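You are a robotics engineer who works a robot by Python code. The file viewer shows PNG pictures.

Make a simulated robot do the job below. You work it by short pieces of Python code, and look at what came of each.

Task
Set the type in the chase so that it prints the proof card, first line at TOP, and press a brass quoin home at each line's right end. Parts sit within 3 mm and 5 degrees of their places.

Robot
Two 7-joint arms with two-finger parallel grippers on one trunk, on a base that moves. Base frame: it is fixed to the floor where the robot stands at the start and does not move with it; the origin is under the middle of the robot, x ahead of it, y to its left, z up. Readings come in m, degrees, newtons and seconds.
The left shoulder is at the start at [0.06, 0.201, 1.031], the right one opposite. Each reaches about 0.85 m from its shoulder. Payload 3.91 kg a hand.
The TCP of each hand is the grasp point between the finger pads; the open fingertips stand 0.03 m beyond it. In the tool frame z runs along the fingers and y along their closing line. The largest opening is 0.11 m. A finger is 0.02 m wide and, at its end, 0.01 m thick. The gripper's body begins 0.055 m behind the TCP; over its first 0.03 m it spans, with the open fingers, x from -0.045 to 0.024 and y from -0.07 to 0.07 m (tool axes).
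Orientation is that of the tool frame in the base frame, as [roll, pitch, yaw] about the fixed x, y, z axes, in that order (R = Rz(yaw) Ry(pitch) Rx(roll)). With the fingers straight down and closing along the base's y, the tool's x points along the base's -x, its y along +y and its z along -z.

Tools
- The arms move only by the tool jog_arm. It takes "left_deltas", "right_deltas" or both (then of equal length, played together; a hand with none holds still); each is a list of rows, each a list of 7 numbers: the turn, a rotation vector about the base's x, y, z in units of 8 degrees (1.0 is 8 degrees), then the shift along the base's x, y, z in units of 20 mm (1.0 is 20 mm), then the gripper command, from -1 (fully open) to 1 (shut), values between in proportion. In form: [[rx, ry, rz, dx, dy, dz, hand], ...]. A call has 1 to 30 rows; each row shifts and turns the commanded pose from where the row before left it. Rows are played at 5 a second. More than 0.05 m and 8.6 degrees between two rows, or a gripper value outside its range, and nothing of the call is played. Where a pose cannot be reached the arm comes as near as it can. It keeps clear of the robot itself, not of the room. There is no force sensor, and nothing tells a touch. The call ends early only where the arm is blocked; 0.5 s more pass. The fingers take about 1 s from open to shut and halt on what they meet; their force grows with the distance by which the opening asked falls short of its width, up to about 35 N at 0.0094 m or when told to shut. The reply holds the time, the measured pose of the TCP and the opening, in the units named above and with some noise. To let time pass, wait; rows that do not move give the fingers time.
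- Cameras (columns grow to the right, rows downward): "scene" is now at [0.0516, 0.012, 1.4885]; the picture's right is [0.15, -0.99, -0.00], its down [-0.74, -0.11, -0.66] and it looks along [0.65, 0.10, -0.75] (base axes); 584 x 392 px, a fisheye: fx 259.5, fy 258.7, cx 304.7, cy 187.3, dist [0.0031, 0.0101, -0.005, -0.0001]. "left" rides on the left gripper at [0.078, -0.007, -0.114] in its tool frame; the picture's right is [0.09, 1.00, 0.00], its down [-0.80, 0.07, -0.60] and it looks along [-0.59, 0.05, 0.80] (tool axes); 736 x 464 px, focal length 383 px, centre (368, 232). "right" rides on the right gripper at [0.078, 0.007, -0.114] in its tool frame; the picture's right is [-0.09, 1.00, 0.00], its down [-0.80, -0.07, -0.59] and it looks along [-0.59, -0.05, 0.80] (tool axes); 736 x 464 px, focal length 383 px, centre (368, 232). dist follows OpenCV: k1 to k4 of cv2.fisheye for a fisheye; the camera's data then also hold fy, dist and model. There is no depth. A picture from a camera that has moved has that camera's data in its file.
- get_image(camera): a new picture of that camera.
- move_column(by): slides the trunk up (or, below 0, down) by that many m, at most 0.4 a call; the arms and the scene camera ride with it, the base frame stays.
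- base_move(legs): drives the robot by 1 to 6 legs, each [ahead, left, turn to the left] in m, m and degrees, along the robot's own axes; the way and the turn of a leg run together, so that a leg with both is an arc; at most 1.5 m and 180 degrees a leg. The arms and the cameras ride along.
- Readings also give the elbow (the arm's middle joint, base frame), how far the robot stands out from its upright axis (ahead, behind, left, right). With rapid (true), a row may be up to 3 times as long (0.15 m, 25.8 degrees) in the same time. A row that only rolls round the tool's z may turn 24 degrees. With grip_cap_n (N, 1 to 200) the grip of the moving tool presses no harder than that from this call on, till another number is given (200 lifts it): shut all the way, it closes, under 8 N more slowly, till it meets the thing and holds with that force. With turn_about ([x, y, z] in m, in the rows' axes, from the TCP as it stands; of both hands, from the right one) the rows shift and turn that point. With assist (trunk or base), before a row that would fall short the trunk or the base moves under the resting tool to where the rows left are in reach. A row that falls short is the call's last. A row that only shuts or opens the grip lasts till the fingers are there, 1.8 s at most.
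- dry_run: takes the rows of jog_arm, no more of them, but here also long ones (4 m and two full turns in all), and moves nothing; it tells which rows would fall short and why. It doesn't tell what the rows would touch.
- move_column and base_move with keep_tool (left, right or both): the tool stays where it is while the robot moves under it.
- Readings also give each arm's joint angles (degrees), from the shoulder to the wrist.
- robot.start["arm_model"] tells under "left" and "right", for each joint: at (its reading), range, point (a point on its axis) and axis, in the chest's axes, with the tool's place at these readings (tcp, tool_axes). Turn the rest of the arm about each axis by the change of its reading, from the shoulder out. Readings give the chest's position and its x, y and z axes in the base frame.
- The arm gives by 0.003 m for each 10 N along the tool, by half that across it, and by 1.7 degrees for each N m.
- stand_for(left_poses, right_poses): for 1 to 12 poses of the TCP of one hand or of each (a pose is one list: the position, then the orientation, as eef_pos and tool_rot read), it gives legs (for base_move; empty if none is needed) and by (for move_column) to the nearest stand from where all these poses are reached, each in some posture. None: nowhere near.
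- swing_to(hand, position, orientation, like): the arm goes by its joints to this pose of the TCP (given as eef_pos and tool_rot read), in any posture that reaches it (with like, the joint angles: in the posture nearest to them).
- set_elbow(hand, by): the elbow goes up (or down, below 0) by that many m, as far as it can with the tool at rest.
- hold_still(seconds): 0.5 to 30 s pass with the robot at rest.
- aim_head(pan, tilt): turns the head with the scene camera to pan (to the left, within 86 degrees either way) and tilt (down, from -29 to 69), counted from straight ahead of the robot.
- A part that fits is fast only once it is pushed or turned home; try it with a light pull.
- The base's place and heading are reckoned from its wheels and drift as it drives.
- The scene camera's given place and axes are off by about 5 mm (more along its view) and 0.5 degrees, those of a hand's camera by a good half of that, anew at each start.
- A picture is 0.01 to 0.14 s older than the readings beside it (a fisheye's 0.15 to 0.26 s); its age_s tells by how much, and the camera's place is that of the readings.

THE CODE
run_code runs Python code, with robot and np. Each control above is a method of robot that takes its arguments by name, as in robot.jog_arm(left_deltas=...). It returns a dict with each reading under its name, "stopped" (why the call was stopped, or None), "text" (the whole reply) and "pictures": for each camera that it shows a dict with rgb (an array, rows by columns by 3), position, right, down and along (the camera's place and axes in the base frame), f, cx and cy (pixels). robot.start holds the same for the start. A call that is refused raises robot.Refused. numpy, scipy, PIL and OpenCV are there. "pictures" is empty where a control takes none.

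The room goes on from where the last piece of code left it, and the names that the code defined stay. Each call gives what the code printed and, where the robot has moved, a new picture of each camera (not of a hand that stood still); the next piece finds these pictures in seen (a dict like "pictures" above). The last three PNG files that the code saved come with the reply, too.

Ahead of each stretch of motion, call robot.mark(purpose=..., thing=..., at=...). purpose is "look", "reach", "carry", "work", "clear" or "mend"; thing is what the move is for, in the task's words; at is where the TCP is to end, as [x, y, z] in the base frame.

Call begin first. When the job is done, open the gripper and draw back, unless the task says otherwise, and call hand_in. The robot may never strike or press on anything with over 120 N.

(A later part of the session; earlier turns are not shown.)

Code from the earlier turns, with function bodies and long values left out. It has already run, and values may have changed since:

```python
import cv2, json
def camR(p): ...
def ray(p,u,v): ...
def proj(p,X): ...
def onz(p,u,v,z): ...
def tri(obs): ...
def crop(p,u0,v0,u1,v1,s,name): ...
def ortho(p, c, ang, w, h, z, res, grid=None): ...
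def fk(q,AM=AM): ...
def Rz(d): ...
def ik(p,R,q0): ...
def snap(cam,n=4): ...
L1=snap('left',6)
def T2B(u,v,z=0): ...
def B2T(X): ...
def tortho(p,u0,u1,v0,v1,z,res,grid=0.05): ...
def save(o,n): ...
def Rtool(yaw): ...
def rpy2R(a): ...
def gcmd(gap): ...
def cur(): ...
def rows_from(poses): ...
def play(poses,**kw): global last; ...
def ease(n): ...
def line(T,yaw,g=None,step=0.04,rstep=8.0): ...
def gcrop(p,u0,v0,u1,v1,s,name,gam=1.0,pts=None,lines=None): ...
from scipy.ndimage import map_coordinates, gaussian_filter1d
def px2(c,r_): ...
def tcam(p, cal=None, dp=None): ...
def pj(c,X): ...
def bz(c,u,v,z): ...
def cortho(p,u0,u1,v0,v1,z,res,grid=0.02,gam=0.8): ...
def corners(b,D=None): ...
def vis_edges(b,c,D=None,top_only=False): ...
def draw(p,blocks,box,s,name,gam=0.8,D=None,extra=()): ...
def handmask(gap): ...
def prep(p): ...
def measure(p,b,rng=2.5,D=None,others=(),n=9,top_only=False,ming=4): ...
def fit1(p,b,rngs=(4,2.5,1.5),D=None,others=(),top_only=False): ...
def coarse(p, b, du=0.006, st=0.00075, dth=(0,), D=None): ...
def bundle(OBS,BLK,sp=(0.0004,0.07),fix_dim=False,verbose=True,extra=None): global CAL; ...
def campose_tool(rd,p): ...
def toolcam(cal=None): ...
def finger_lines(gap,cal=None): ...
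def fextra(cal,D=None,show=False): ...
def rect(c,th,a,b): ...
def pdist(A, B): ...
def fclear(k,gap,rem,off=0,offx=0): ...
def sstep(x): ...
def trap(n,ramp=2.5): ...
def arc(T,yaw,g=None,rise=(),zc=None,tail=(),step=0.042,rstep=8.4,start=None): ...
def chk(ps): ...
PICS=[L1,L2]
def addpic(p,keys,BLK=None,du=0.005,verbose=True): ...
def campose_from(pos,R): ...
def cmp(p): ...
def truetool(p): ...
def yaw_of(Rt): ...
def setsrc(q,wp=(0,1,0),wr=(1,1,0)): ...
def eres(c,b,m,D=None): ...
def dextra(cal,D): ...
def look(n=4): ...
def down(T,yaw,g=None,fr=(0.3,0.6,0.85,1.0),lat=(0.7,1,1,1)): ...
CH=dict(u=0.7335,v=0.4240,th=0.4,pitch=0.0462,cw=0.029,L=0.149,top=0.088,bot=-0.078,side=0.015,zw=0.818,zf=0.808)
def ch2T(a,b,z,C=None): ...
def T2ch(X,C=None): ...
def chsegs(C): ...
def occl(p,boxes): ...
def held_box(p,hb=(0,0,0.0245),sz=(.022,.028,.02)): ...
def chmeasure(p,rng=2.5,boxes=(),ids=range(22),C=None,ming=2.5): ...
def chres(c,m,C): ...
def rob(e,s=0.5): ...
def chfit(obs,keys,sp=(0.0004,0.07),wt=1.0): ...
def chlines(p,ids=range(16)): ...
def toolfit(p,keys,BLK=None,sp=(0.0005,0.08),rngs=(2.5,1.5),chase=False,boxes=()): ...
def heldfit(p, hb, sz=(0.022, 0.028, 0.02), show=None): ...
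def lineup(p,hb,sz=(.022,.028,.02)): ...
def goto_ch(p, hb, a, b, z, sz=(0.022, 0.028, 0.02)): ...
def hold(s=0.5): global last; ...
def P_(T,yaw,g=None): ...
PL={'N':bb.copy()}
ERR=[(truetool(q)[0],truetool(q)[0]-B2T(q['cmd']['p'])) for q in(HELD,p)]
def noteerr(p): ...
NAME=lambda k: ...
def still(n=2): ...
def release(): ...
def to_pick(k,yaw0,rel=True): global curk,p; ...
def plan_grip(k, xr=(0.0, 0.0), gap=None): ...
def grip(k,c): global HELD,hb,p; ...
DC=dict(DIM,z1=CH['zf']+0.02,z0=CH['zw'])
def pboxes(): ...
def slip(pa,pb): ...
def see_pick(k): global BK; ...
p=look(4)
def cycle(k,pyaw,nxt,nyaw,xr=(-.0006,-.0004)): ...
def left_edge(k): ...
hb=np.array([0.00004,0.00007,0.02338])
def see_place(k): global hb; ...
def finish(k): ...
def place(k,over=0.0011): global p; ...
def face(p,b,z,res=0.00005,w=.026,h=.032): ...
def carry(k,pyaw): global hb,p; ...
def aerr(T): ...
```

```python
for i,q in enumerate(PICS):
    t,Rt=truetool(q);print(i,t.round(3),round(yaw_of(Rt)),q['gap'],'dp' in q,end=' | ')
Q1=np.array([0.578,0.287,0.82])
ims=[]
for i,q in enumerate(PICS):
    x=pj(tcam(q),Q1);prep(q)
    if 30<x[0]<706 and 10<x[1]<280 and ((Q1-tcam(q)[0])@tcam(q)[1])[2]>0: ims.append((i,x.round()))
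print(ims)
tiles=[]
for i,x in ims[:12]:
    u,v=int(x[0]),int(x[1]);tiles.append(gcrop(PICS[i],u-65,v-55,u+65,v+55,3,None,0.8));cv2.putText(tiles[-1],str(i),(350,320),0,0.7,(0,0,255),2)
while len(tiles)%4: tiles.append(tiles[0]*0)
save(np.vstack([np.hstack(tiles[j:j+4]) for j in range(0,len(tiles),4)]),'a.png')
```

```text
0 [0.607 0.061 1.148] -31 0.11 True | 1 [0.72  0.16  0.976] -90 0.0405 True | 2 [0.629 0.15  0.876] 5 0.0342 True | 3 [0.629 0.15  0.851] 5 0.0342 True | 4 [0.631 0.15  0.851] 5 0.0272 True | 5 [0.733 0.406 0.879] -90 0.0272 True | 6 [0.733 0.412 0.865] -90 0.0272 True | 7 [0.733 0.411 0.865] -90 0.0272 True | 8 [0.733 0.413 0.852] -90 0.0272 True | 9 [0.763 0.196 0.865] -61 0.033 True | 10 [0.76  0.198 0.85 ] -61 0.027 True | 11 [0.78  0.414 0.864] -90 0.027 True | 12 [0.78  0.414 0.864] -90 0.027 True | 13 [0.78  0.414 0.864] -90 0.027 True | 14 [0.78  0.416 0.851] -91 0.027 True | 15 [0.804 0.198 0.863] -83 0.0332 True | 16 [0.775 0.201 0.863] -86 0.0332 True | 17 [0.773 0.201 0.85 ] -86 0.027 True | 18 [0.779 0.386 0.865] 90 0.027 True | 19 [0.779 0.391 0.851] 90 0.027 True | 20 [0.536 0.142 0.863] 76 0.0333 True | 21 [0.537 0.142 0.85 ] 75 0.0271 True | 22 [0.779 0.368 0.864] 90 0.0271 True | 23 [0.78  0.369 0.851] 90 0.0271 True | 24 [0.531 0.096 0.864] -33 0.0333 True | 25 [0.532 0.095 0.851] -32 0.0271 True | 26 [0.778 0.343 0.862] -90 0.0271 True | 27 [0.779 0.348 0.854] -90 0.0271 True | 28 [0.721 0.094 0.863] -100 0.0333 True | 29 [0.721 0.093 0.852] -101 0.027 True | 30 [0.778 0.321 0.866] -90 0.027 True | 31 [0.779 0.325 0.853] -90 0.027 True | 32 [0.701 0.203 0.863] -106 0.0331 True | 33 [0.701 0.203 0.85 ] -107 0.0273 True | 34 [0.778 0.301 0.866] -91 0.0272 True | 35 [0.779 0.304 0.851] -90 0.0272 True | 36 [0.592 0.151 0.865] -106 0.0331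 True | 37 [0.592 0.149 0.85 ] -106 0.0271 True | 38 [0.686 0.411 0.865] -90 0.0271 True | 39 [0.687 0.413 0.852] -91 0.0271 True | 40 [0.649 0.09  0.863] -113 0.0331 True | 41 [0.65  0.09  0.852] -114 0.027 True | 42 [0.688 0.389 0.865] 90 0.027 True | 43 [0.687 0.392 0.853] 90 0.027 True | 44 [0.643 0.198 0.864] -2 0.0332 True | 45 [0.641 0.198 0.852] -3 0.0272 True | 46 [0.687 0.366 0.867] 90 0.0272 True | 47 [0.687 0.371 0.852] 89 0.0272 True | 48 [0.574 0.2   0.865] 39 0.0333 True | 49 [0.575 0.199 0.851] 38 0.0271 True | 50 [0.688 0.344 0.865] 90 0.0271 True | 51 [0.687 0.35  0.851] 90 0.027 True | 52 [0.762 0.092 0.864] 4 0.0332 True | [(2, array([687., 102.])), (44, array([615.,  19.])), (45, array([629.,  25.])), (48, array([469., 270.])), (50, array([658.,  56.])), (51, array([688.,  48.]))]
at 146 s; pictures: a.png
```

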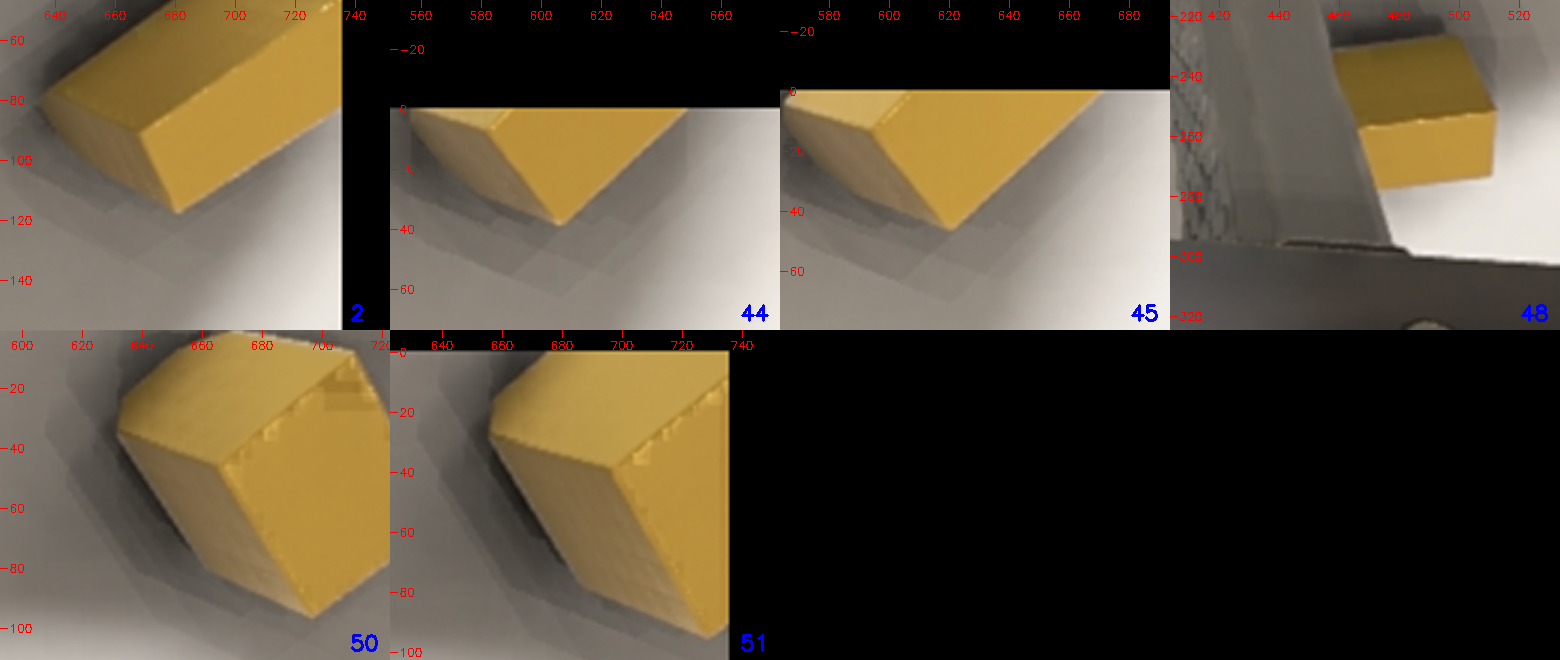

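```python
def ttri(obs):
    A=np.zeros((3,3));b=np.zeros(3)
    for i,u,v in obs:
        t,R,f,cx,cy=tcam(PICS[i]);d=R@[(u-cx)/f,(v-cy)/f,1];d/=np.linalg.norm(d);M=np.eye(3)-np.outer(d,d);A+=M;b+=M@t
    X=np.linalg.solve(A,b);return X,[(pj(tcam(PICS[i]),X)-[u,v]).round(1) for i,u,v in obs]
a=gcrop(PICS[2],626,20,736,130,5,None,.8);b=gcrop(PICS[50],626,0,736,110,5,None,.8);c_=gcrop(PICS[48],430,200,540,310,5,None,.8)
save(np.hstack([a,b,c_]),'a.png')
save(cortho(PICS[34],0.67,0.80,0.255,0.36,CH['zf'],0.000125,0.005,0.7),'b.png')
save(cortho(PICS[27],0.71,0.81,0.32,0.44,CH['zf']+0.02,0.0001,0.005,0.7),'c.png')
```

```text
at 146 s; pictures: a.png, b.png, c.png
```

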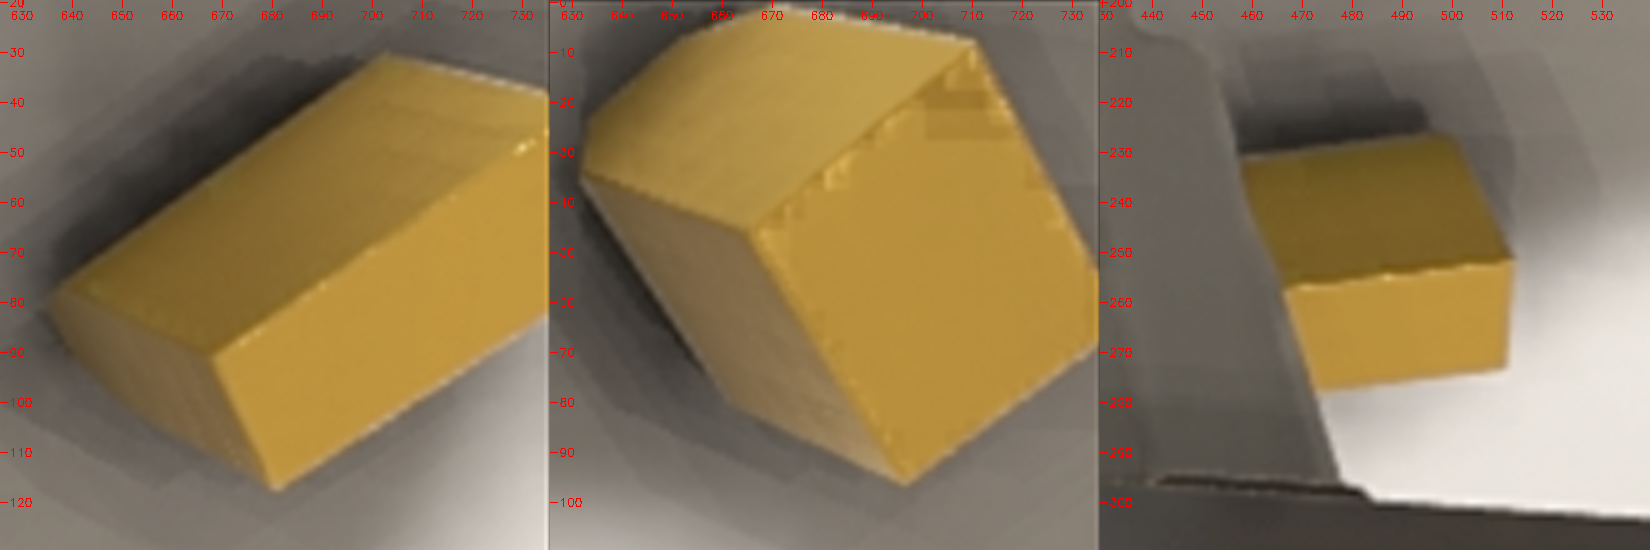

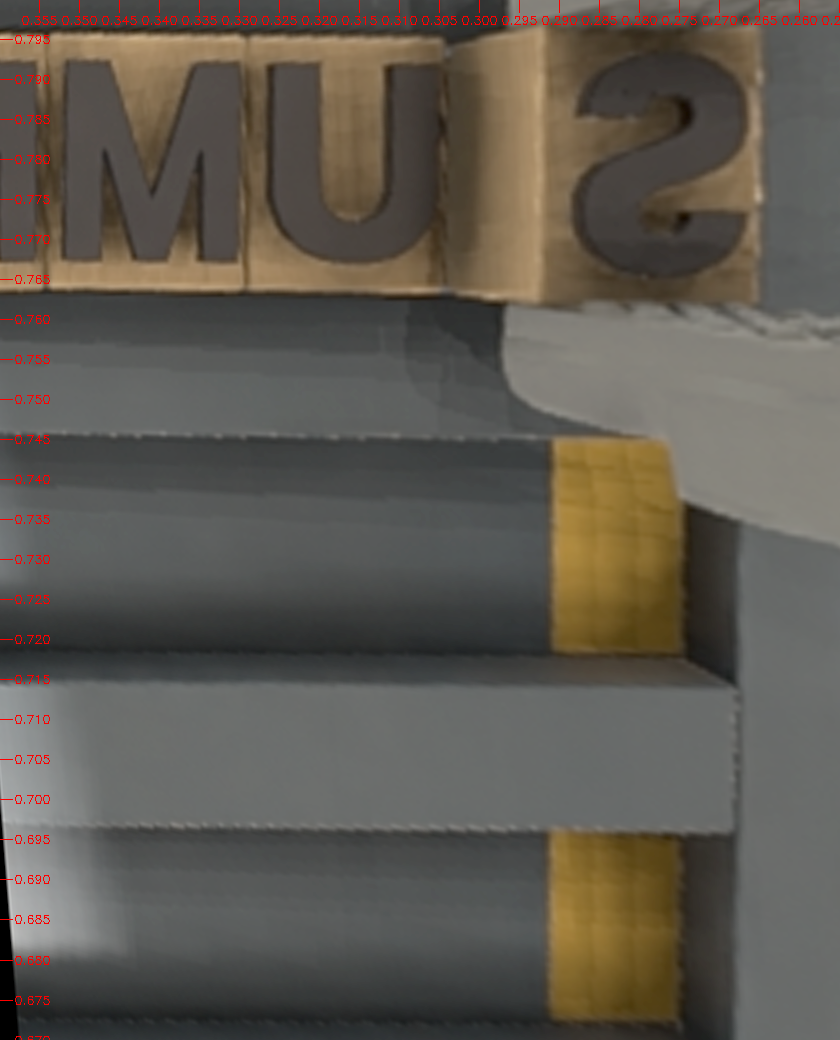

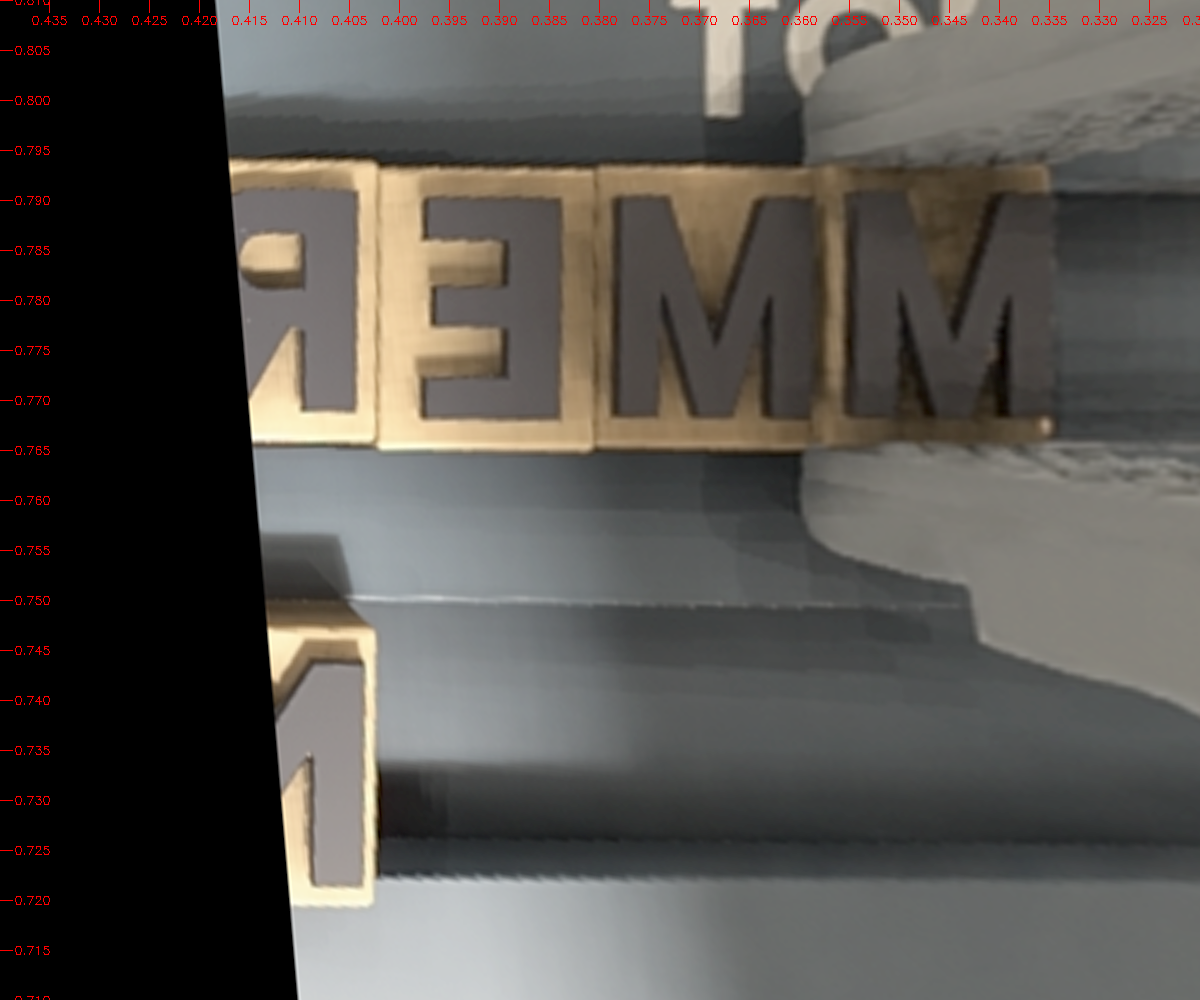

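```python
pts={2:[(668.3,91.2),(681,117.5),(702.7,30.7),(634.5,80)],50:[(665.5,46),(696.5,96.5),(711,8),(631.7,35),(661,80)],48:[(512.3,251.5),(511,273),(500.5,226.5)],44:[(581.5,7.5),(606,38.7)],45:[(593.5,13),(620,46.5)]}
for i,l in pts.items(): print(i,[bz(tcam(PICS[i]),*x,0.826)[:2].round(4) for x in l])
A_,e=ttri([(2,668.3,91.2),(50,665.5,46),(44,581.5,7.5),(45,593.5,13)]);print(A_,e)
```

```text
2 [array([0.5741, 0.2707]), array([0.5833, 0.2833]), array([0.5514, 0.2692]), array([0.5725, 0.2542])]
50 [array([0.5814, 0.2825]), array([0.5594, 0.2989]), array([0.5723, 0.2697]), array([0.5954, 0.2801]), array([0.5766, 0.2941])]
48 [array([0.5522, 0.287 ]), array([0.5612, 0.2994]), array([0.5473, 0.2692])]
44 [array([0.5746, 0.2707]), array([0.5837, 0.283 ])]
45 [array([0.5743, 0.2706]), array([0.5836, 0.2831])]
[0.5753 0.2798 0.8136] [array([-0.8, -2.3]), array([ -0.9, -13. ]), array([ 8.6, -0.8]), array([ 8.2, -0.5])]
at 146 s; pictures: none, as the robot has not moved
```

```python
A_,e=ttri([(2,668.3,91.2),(50,711,8),(44,581.5,7.5),(45,593.5,13)]);print(A_,e)
B_,e=ttri([(2,681,117.5),(50,665.5,46),(44,606,38.7),(45,620,46.5)]);print(B_,e)
C_,e=ttri([(48,511,273),(50,696.5,96.5)]);print(C_,e)
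print(np.linalg.norm(A_-B_),np.linalg.norm(B_-C_))
zt=(A_[2]+B_[2]+C_[2])/3
def onvert(i,u,v,X):
    c=tcam(PICS[i]);zs=np.arange(0.795,0.83,0.0001);q=pj(c,np.c_[np.tile(X[:2],(len(zs),1)),zs]);d=np.linalg.norm(q-[u,v],axis=1);return zs[d.argmin()].round(4),d.min().round(1)
print(onvert(50,631.7,35,B_),onvert(50,661,80,C_))
for i,u,v in((2,634.5,80),(2,702.7,30.7),(50,631.7,35),(50,661,80),(50,633,24),(50,651,8),(48,500.5,226.5)): print(i,u,v,bz(tcam(PICS[i]),u,v,0.8035))
```

```text
[0.5741 0.2695 0.828 ] [array([0.5, 0.8]), array([-0.5, -0.4]), array([-0.1, -1.3]), array([-0.1, -0.1])]
[0.5831 0.282  0.8279] [array([0.4, 0.7]), array([-0.5, -1. ]), array([ 0.4, -0.9]), array([ 0.3, -0.5])]
[0.5607 0.2984 0.8273] [array([0.4, 0.2]), array([-0.2, -0.5])]
0.015383528203632016 0.02780513035529798
(np.float64(0.8065), np.float64(1.0)) (np.float64(0.8049), np.float64(0.1))
2 634.5 80 [0.5759 0.2702 0.8035]
2 702.7 30.7 [0.5519 0.2873 0.8035]
50 631.7 35 [0.5812 0.2827 0.8035]
50 661 80 [0.5596 0.2987 0.8035]
50 633 24 [0.5827 0.2788 0.8035]
50 651 8 [0.5783 0.2727 0.8035]
48 500.5 226.5 [0.5524 0.2875 0.8035]
at 146 s; pictures: none, as the robot has not moved
```

```python
_chs=chsegs
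def chsegs(C):
    S_=[[(k*C['pitch']+.010,-C['seat'],C['zf']),(k*C['pitch']-.010,-C['seat'],C['zf'])] for k in(1,0,-1)];S_=np.array(S_)
    return np.r_[_chs(C),ch2T(S_[...,0],S_[...,1],S_[...,2],C)]
CH['seat']=0.1335
_chm=chmeasure
def chmeasure(p,rng=2.5,boxes=(),ids=range(25),C=None,ming=2.5):
    C=C or CH;out=[_chm(p,rng,boxes,[i for i in ids if i<22],C,ming)]
    m=occl(p,boxes);c=tcam(p);Sg=chsegs(C);ts=np.arange(-rng-1,rng+1.01,0.25);f=p['rgb'].astype(float);ch=f[...,0]-f[...,2];o=[]
    for i in [i for i in ids if i>=22]:
        A,B=Sg[i]
        for s in np.linspace(0,1,7):
            X=A+(B-A)*s;top=X+(c[0]-X)*(C['zw']-C['zf'])/(c[0][2]-X[2]);ab=T2ch(top,C)
            if abs(ab[0]-(23-i)*C['pitch'])>0.013 or ab[1]<-C['L']+.002: continue
            q=pj(c,X);dv=pj(c,X+(B-A)*1e-3)-q;dv/=np.linalg.norm(dv);nr=np.array([dv[1],-dv[0]]);pp=q+ts[:,None]*nr
            if not(5<q[0]<730 and 5<q[1]<460) or map_coordinates(m,pp.T[::-1],order=0,mode='nearest').any(): continue
            pr=map_coordinates(ch*.5+p['val']*.5,pp.T[::-1],order=1,mode='nearest');g=abs(gaussian_filter1d(pr,2.4,order=1,mode='nearest')*4);k=np.argmax(g)
            if k<2 or k>len(g)-3 or g[k]<5: continue
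            o.append((i,s,*(q+nr*(ts[k]+.25*0.5*(g[k-1]-g[k+1])/(g[k-1]-2*g[k]+g[k+1]-1e-9))),*nr,1))
    return np.r_[out[0],np.array(o).reshape(-1,7)]
ordk=['N','R1','E2','M1','M2','U','S','H','Y','T','R3']
def bx(n): return [corners(PL[k],dict(DC,z1=DC['z1']+.0015,w=.0235,d=.029)) for k in ordk[:n]]
CP=[(L1,()),(PICS[2],())]+[(PICS[i],[held_box(PICS[i])]+bx(n)) for i,n in((5,0),(7,0),(13,1),(18,2),(22,3),(26,4),(30,5),(34,6),(35,6),(38,7),(42,8),(46,9),(50,10))]+[(PICS[44],bx(9))]
old=dict(CH)
for rng in(3.5,1.5):
    COBS=[(q,chmeasure(q,rng,b_)) for q,b_ in CP];chfit(COBS,list(CH),sp=(.0007,.07))
print({k:round((CH[k]-old[k])*(1 if k=='th' else 1e3),2) for k in CH})
print(np.array([q['dp'][:3]*1e3 for q,_ in CP]).round(1))
```

```text
{'u': ((734.25), (0.19)), 'v': ((424.47), (0.26)), 'th': ((-0.49), (0.03)), 'pitch': ((46.07), (0.08)), 'cw': ((29.14), (0.06)), 'L': ((149.93), (0.35)), 'top': ((87.85), (0.15)), 'bot': ((-77.6), (0.12)), 'side': ((14.68), (0.09)), 'zw': ((818.51), (0.31)), 'zf': ((808.0), (0.34)), 'seat': ((133.55), (0.33))} med 0.21 [[ 0.03  0.04 -0.17  0.01 -0.04  0.01]
 [-0.17  0.23 -0.2   0.01 -0.04  0.04]
 [-0.66  0.99 -0.04  0.04  0.02  0.03]]
{'u': ((734.24), (0.19)), 'v': ((424.47), (0.26)), 'th': ((-0.49), (0.03)), 'pitch': ((46.05), (0.07)), 'cw': ((29.14), (0.06)), 'L': ((149.89), (0.35)), 'top': ((87.84), (0.15)), 'bot': ((-77.58), (0.12)), 'side': ((14.68), (0.08)), 'zw': ((818.54), (0.31)), 'zf': ((807.97), (0.34)), 'seat': ((133.55), (0.33))} med 0.2 [[ 0.03  0.07 -0.17  0.01 -0.05  0.01]
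 [-0.16  0.23 -0.21  0.01 -0.05  0.04]
 [-0.59  0.98 -0.08  0.04  0.02  0.03]]
{'u': np.float64(0.9), 'v': np.float64(-0.08), 'th': np.float64(-0.16), 'pitch': np.float64(-0.06), 'cw': np.float64(0.19), 'L': np.float64(-0.09), 'top': np.float64(0.4), 'bot': np.float64(0.1), 'side': np.float64(-0.03), 'zw': np.float64(-0.08), 'zf': np.float64(-0.2), 'seat': np.float64(0.05)}
[[ 0.1  0.   0.3]
 [ 0.6  0.   0.4]
 [ 0.8 -0.1 -0.5]
 [-0.  -0.1 -0.5]
 [ 0.6  1.3  0.5]
 [-0.1 -0.3  0. ]
 [-0.1 -0.3  0. ]
 [-0.5 -0.1  0.3]
 [-0.7 -0.8  0.3]
 [-0.2  0.1 -0.3]
 [ 0.2 -0.9 -0.4]
 [-0.1  0.1  0.7]
 [ 0.2 -0.4 -0.6]
 [ 0.   0.1 -0.2]
 [-0.2  0.2 -0.2]
 [-0.6  1.  -0.1]]
at 146 s; pictures: none, as the robot has not moved
```

```python
for k in PL:
    ab=T2ch(PL[k][:2],old);PL[k]=np.r_[ch2T(ab[0],ab[1],0)[:2],CH['th']]
ERR[:]=[(a,e+([0.0008,0,0] if a[1]>0.28 else 0*e)) for a,e in ERR]
DC.update(z1=CH['zf']+0.02,z0=CH['zw'])
cycle('A2',-90,'P',-104)
c=plan_grip('P',(-.0015,0.0003))
```

```text
off,ox,own,neigh mm [ 0.   -0.4   2.6   8.29]
t 148.2 T [0.763  0.0907 0.8505] err mm [-1.3  2.2  0.1] deg [-0.11  0.2   0.16] gap 0.0272 stop None
fit (array([ 0.1 ,  0.5 , -0.07,  0.01, -0.01,  0.04]), np.float64(0.18), 161) arm err [-1.2  2.7  0. ]
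held [ 0.98  0.08 23.  ] yaw -0.42 0.12804986223076179 38
t 152.6 T [0.687  0.3216 0.8653] err mm [-1.6  1.6 -0. ] deg [ 0.1   0.2  -0.11] gap 0.0272 stop None
fit (array([-0.26,  0.96,  1.03, -0.03, -0.03,  0.15]), np.float64(0.28), 136) arm err [-1.6  2.5  1.1]
slip since grasp px [-0.04  0.01  0.91]
across -0.44  gap left 2.27  above rim 4.84 yaw -89.92
t 154.2 T [0.6881 0.3259 0.8498] err mm [-1.1  2.9  0. ] deg [ 0.    0.3  -0.03] gap 0.0272 stop None
fit (array([-0.67, -0.4 ,  1.72, -0.04, -0.04,  0.05]), np.float64(0.16), 119) arm err [-1.6  2.5  1.8]
SEAT across 0.07 gap left -0.53 above floor 0.62 yaw -90.06 slip px [ 0.13 -0.07  0.92]
t 155.0 T [0.6873 0.3244 0.8491] err mm [-1.9  1.5 -0.7] deg [ 0.1  -0.1   0.07] gap 0.0331 stop None
t 157.7 T [0.8508 0.1912 0.8643] err mm [-0.4  2.8  0.9] deg [0.17 0.27 0.01] gap 0.0331 stop None
fit (array([-0.18, -0.51, -0.32, -0.02,  0.02,  0.04]), np.float64(0.15), 257) arm err [-0.5  2.3  0.6]
E1 [ 0.06 -0.06  0.16] 0.13 59
P [-0.04 -0.11  0.56] 0.13 56
L [ 0.11  0.17 -0.52] 0.17 61
confirmed True
off,ox,own,neigh mm [-1.3  -1.5   1.25  0.92]
at 158 s; pictures: scene, left, c.png, b.png, a.png
```

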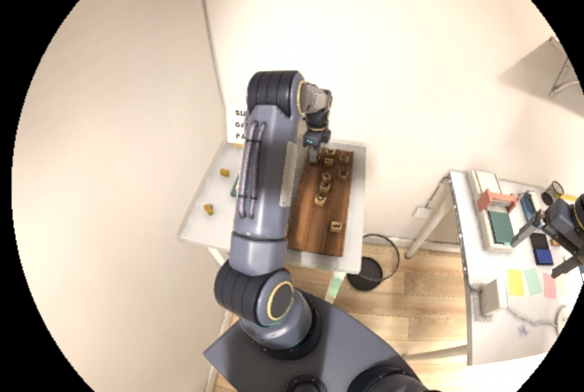

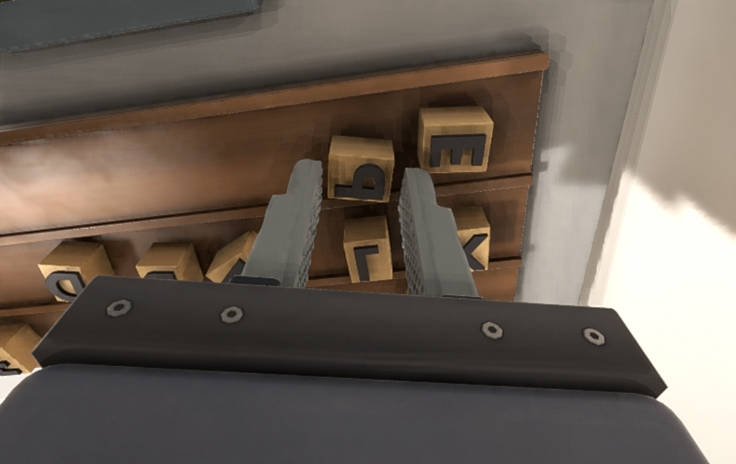

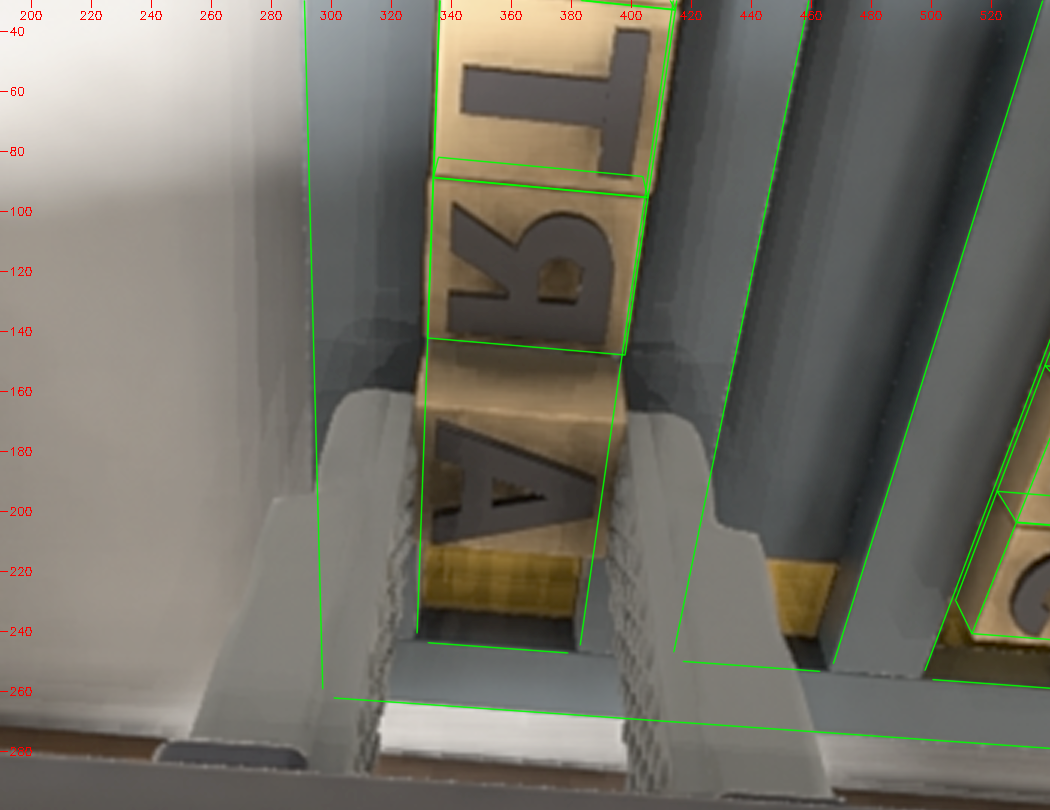

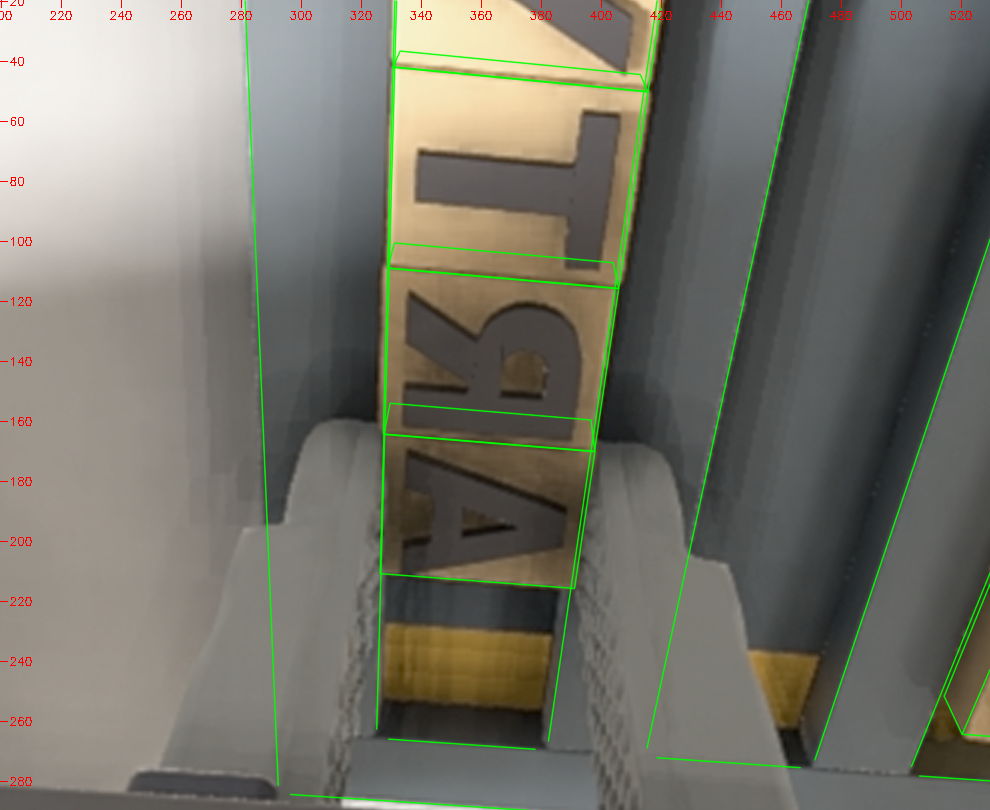

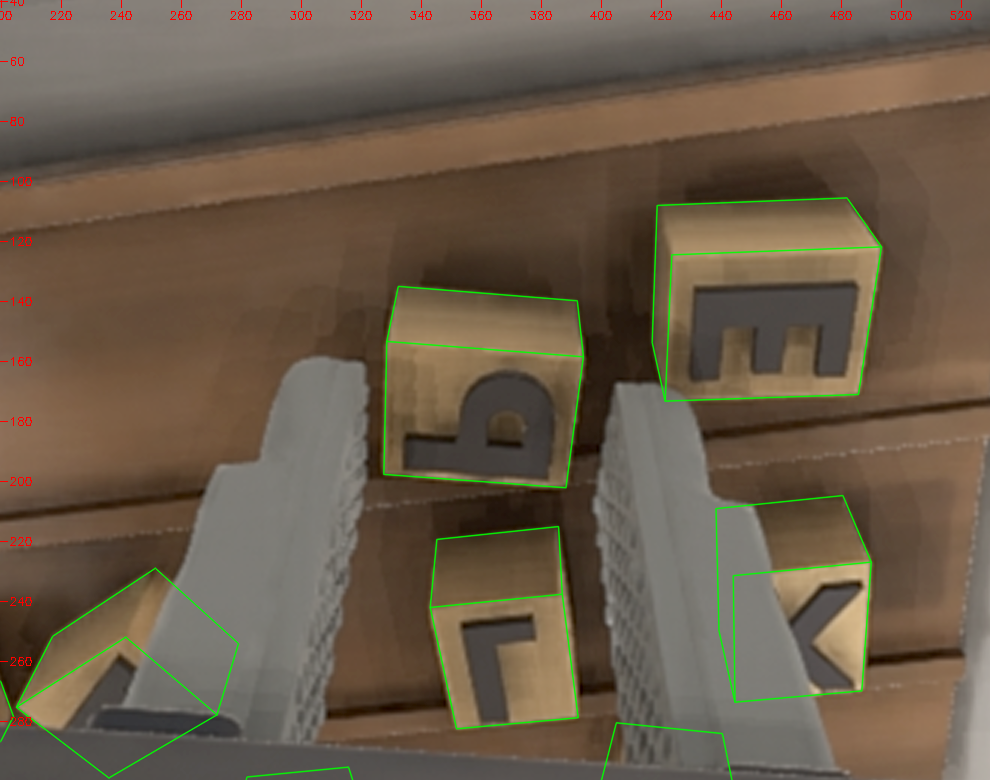

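```python
cycle('P',-90,'E1',-96,xr=(-.002,-.0019))
```

```text
off,ox,own,neigh mm [-1.3  -1.9   1.25  0.97]
t 159.5 T [0.8472 0.1877 0.8517] err mm [-1.1  1.5  1.3] deg [ 0.17  0.27 -0.37] gap 0.0271 stop None
fit (array([ 0.39,  0.87, -0.86,  0.02,  0.  ,  0.09]), np.float64(0.17), 159) arm err [-0.6  2.4  0.4]
held [ 1.62  0.04 23.37] yaw 0.18 0.06551189536272789 37
t 162.6 T [0.6871 0.2987 0.8656] err mm [-1.5  1.8  0.5] deg [-0.2   0.2   0.09] gap 0.0271 stop None
fit (array([-0.86,  0.42,  0.4 , -0.01, -0.03,  0.04]), np.float64(0.17), 129) arm err [-2.2  2.2  0.9]
slip since grasp px [-0.07 -0.07  0.96]
across -0.84  gap left 3.33  above rim 4.10 yaw -89.85
t 164.3 T [0.6889 0.3015 0.8514] err mm [-0.7  0.6  1.2] deg [-0.29  0.5  -0.06] gap 0.0271 stop None
fit (array([-1.6 ,  0.23,  0.61, -0.02, -0.03,  0.03]), np.float64(0.19), 132) arm err [-2.2  0.8  1.9]
SEAT across -0.01 gap left 0.78 above floor 0.69 yaw -90.18 slip px [-0.02 -0.01  0.91]
t 165.3 T [0.6889 0.302  0.8518] err mm [-0.7  1.2  1.6] deg [-0.2  -0.1  -0.06] gap 0.0333 stop None
t 168.5 T [0.892  0.1968 0.8643] err mm [-0.3  1.   0.9] deg [ 0.11  0.09 -0.07] gap 0.0333 stop None
fit (array([ 0.67,  0.1 , -0.4 ,  0.01, -0.02,  0.04]), np.float64(0.12), 147) arm err [0.5 1.1 0.5]
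E1 [ 0.15 -0.06  0.37] 0.14 50
confirmed True
at 169 s; pictures: scene, left, c.png, b.png, a.png
```

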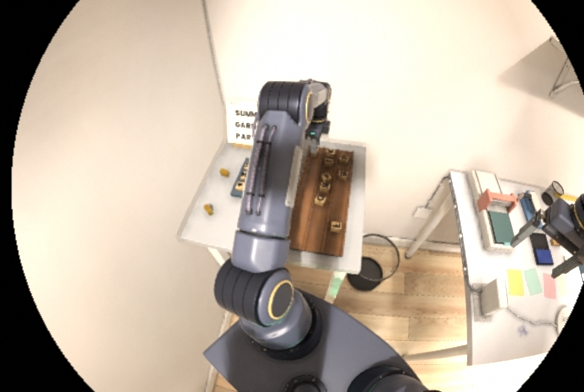

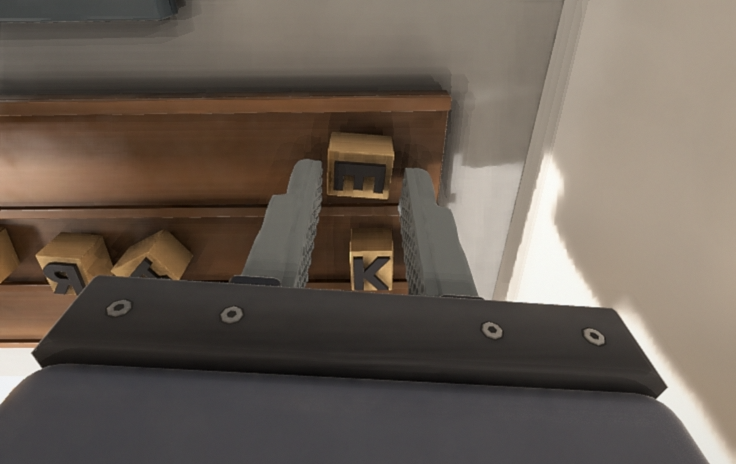

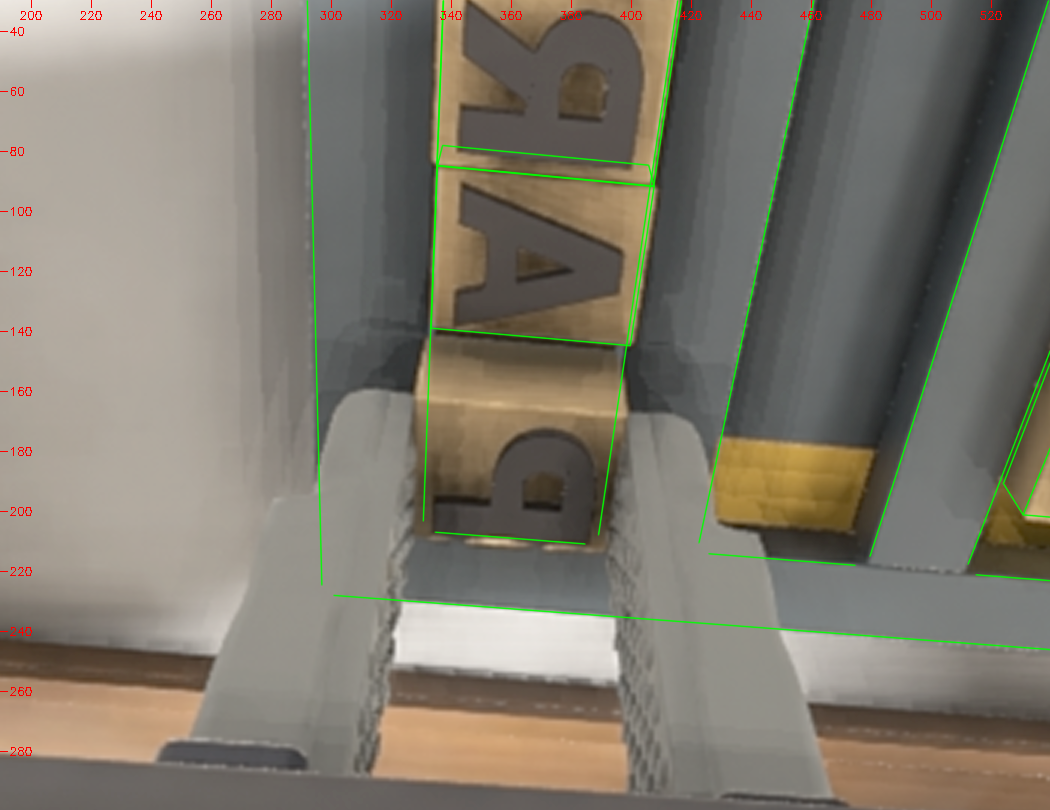

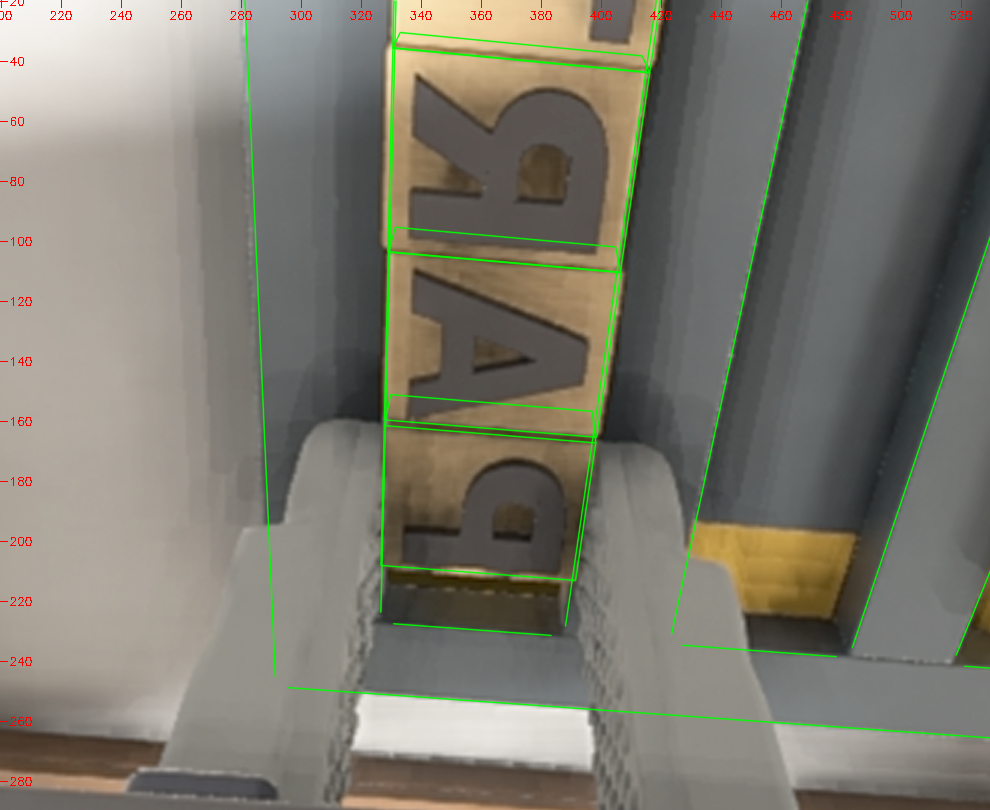

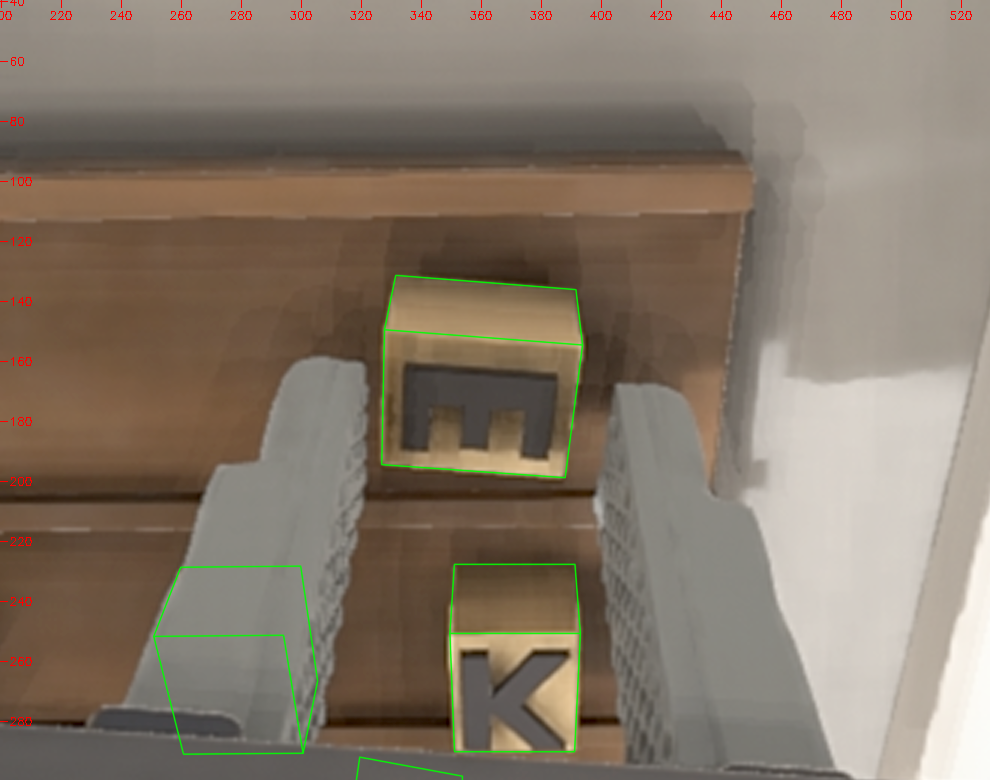

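```python
place.__defaults__=(0.0009,)
cycle('E1',90,'D',-14)
```

```text
off,ox,own,neigh mm [ 0.   -0.4   2.65 10.  ]
t 170.1 T [0.8903 0.1982 0.8507] err mm [-1.   0.9  0.2] deg [0.12 0.19 0.05] gap 0.0274 stop None
fit (array([ 0.23,  0.7 , -0.52,  0.03,  0.01,  0.02]), np.float64(0.12), 37) arm err [-0.8  1.7 -0.3]
held [-1.39  0.07 22.7 ] yaw 0.32 0.07014024400140542 28
t 171.1 T [0.8901 0.1994 0.8861] err mm [-1.2  2.2  1.6] deg [ 0.12  0.19 -0.25] gap 0.0273 stop None
t 177.0 T [0.7332 0.385  0.8655] err mm [-2.5  0.1  1. ] deg [ 0.1  -0.1  -0.21] gap 0.0273 stop None
fit (array([ 0.71,  0.75,  0.14,  0.06, -0.  ,  0.06]), np.float64(0.23), 102) arm err [-1.8  1.   1.2]
slip since grasp px [-0.03  0.08  0.72]
across -0.03  gap left 3.87  above rim 4.49 yaw 89.90
t 178.7 T [0.7339 0.391  0.851 ] err mm [-1.8  1.1  1.6] deg [-0.1  -0.1  -0.41] gap 0.0273 stop None
fit (array([ 0.2 , -0.63,  0.12,  0.02,  0.01,  0.05]), np.float64(0.25), 100) arm err [-1.7  0.6  1.7]
SEAT across 0.08 gap left -0.30 above floor 0.48 yaw 89.86 slip px [0.05 0.02 0.98]
t 179.5 T [0.7351 0.3918 0.8509] err mm [-0.6  1.9  1.5] deg [-0.1   0.    0.39] gap 0.0328 stop None
t 183.6 T [0.6827 0.1479 0.8646] err mm [-0.8 -0.2  1.3] deg [ 0.24 -0.27 -0.17] gap 0.0328 stop None
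fit (array([ 0.05,  0.3 , -0.29,  0.01,  0.02,  0.02]), np.float64(0.14), 109) arm err [-0.8  0.1  0.9]
R2 [ 0.06 -0.1  -0.65] 0.08 56
D [-0.07  0.04  0.09] 0.15 53
confirmed True
at 184 s; pictures: scene, left, c.png, b.png, a.png
```

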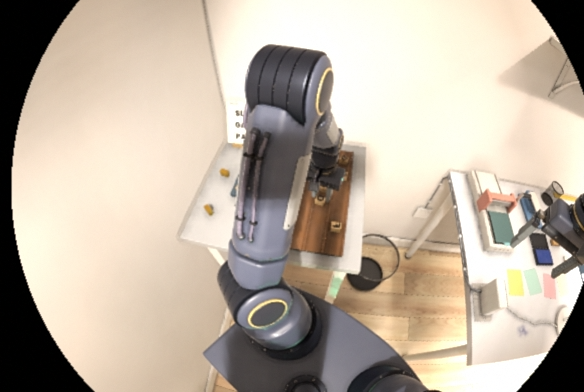

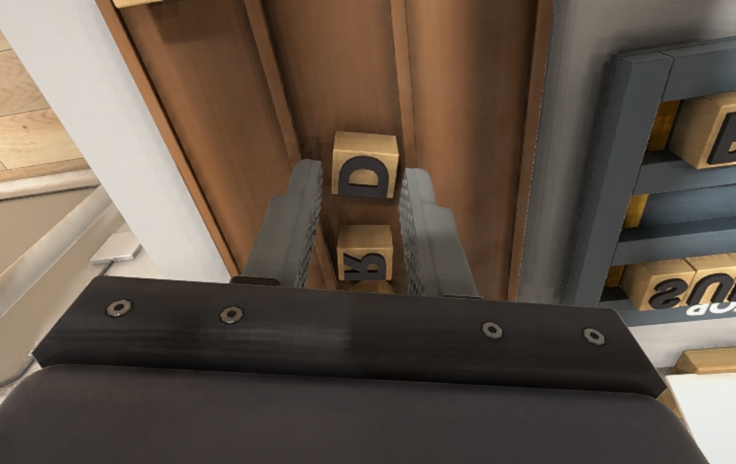

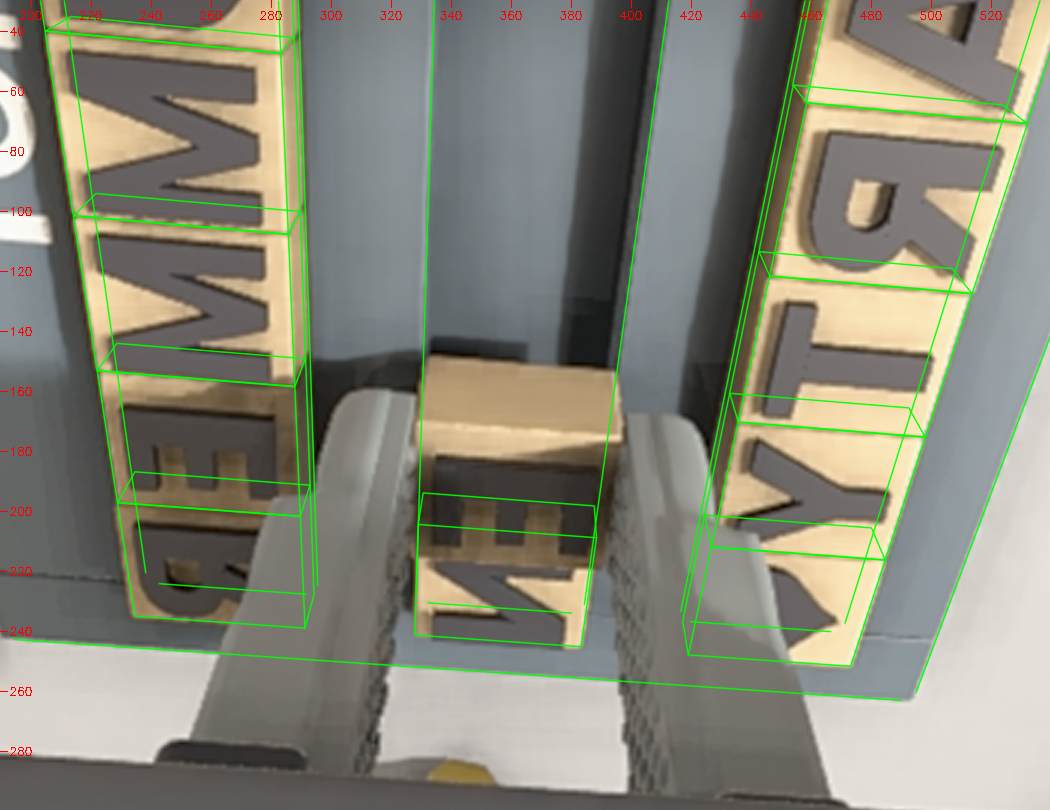

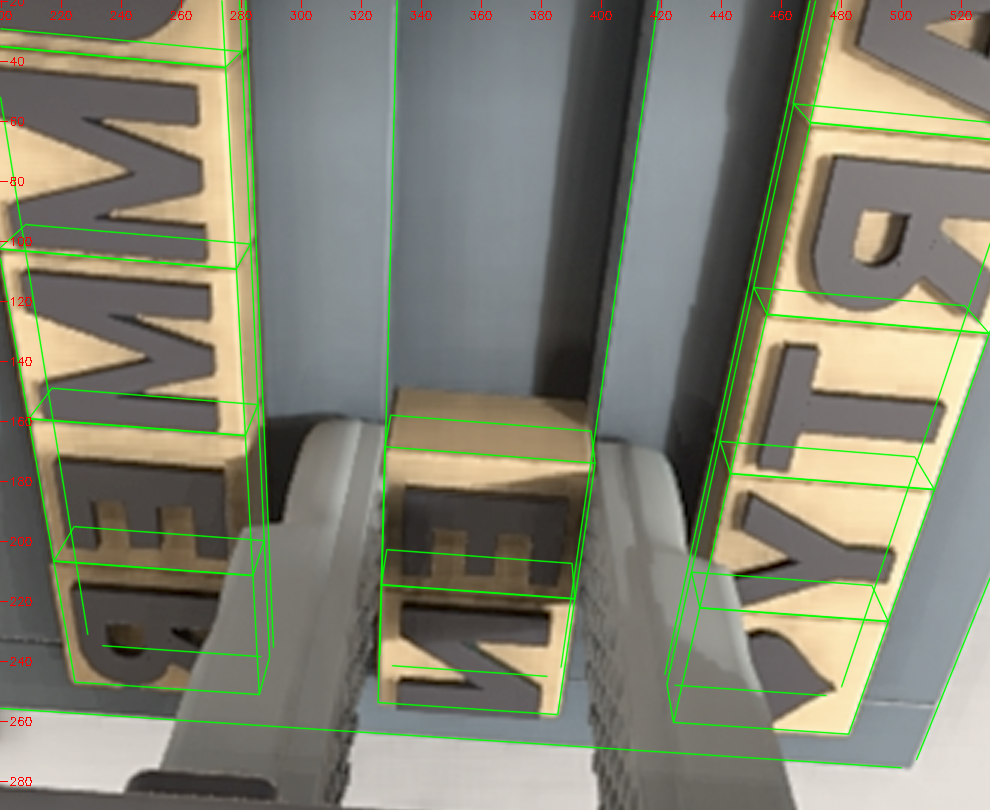

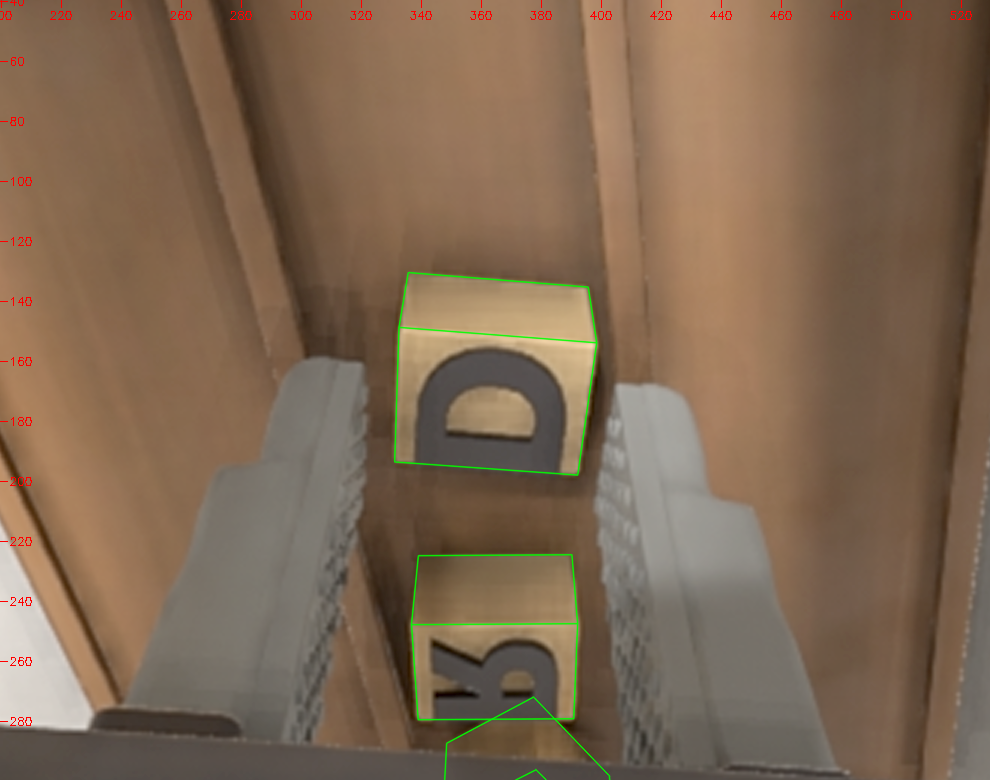

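```python
c=plan_grip('D',(-.0006,-.0004));grip('D',c);carry('D',-90)
m=chmeasure(p,1.5,[held_box(p,hb)]+pboxes());print(np.unique(m[:,0],return_counts=True))
e=chres(tcam(p),m,CH);print({int(i):round(float(e[m[:,0]==i].mean()),2) for i in np.unique(m[:,0])})
```

```text
off,ox,own,neigh mm [ 0.  -0.4  2.4 10. ]
t 185.4 T [0.6807 0.1487 0.8514] err mm [-2.3 -0.6  1.4] deg [ 0.29 -0.07  0.15] gap 0.0272 stop None
fit (array([ 0.53,  0.79, -1.39,  0.02,  0.02,  0.05]), np.float64(0.15), 44) arm err [-1.8  0.3 -0. ]
held [-0.56 -0.   22.53] yaw 0.06 0.18877715393008357 25
t 189.3 T [0.7349 0.3668 0.8644] err mm [-0.6  1.2  0.4] deg [-0.2   0.1  -0.21] gap 0.0272 stop None
fit (array([-0.14,  0.15,  0.62, -0.03, -0.01, -0.02]), np.float64(0.19), 81) arm err [-0.8  1.3  1.1]
slip since grasp px [ 0.01 -0.09  0.8 ]
across 0.91  gap left 3.28  above rim 4.00 yaw -90.17
(array([ 2.,  6.,  7., 23.]), array([10, 34, 30,  7]))
{2: 0.14, 6: -0.03, 7: -0.06, 23: -0.03}
at 189 s; pictures: scene, left, c.png
```

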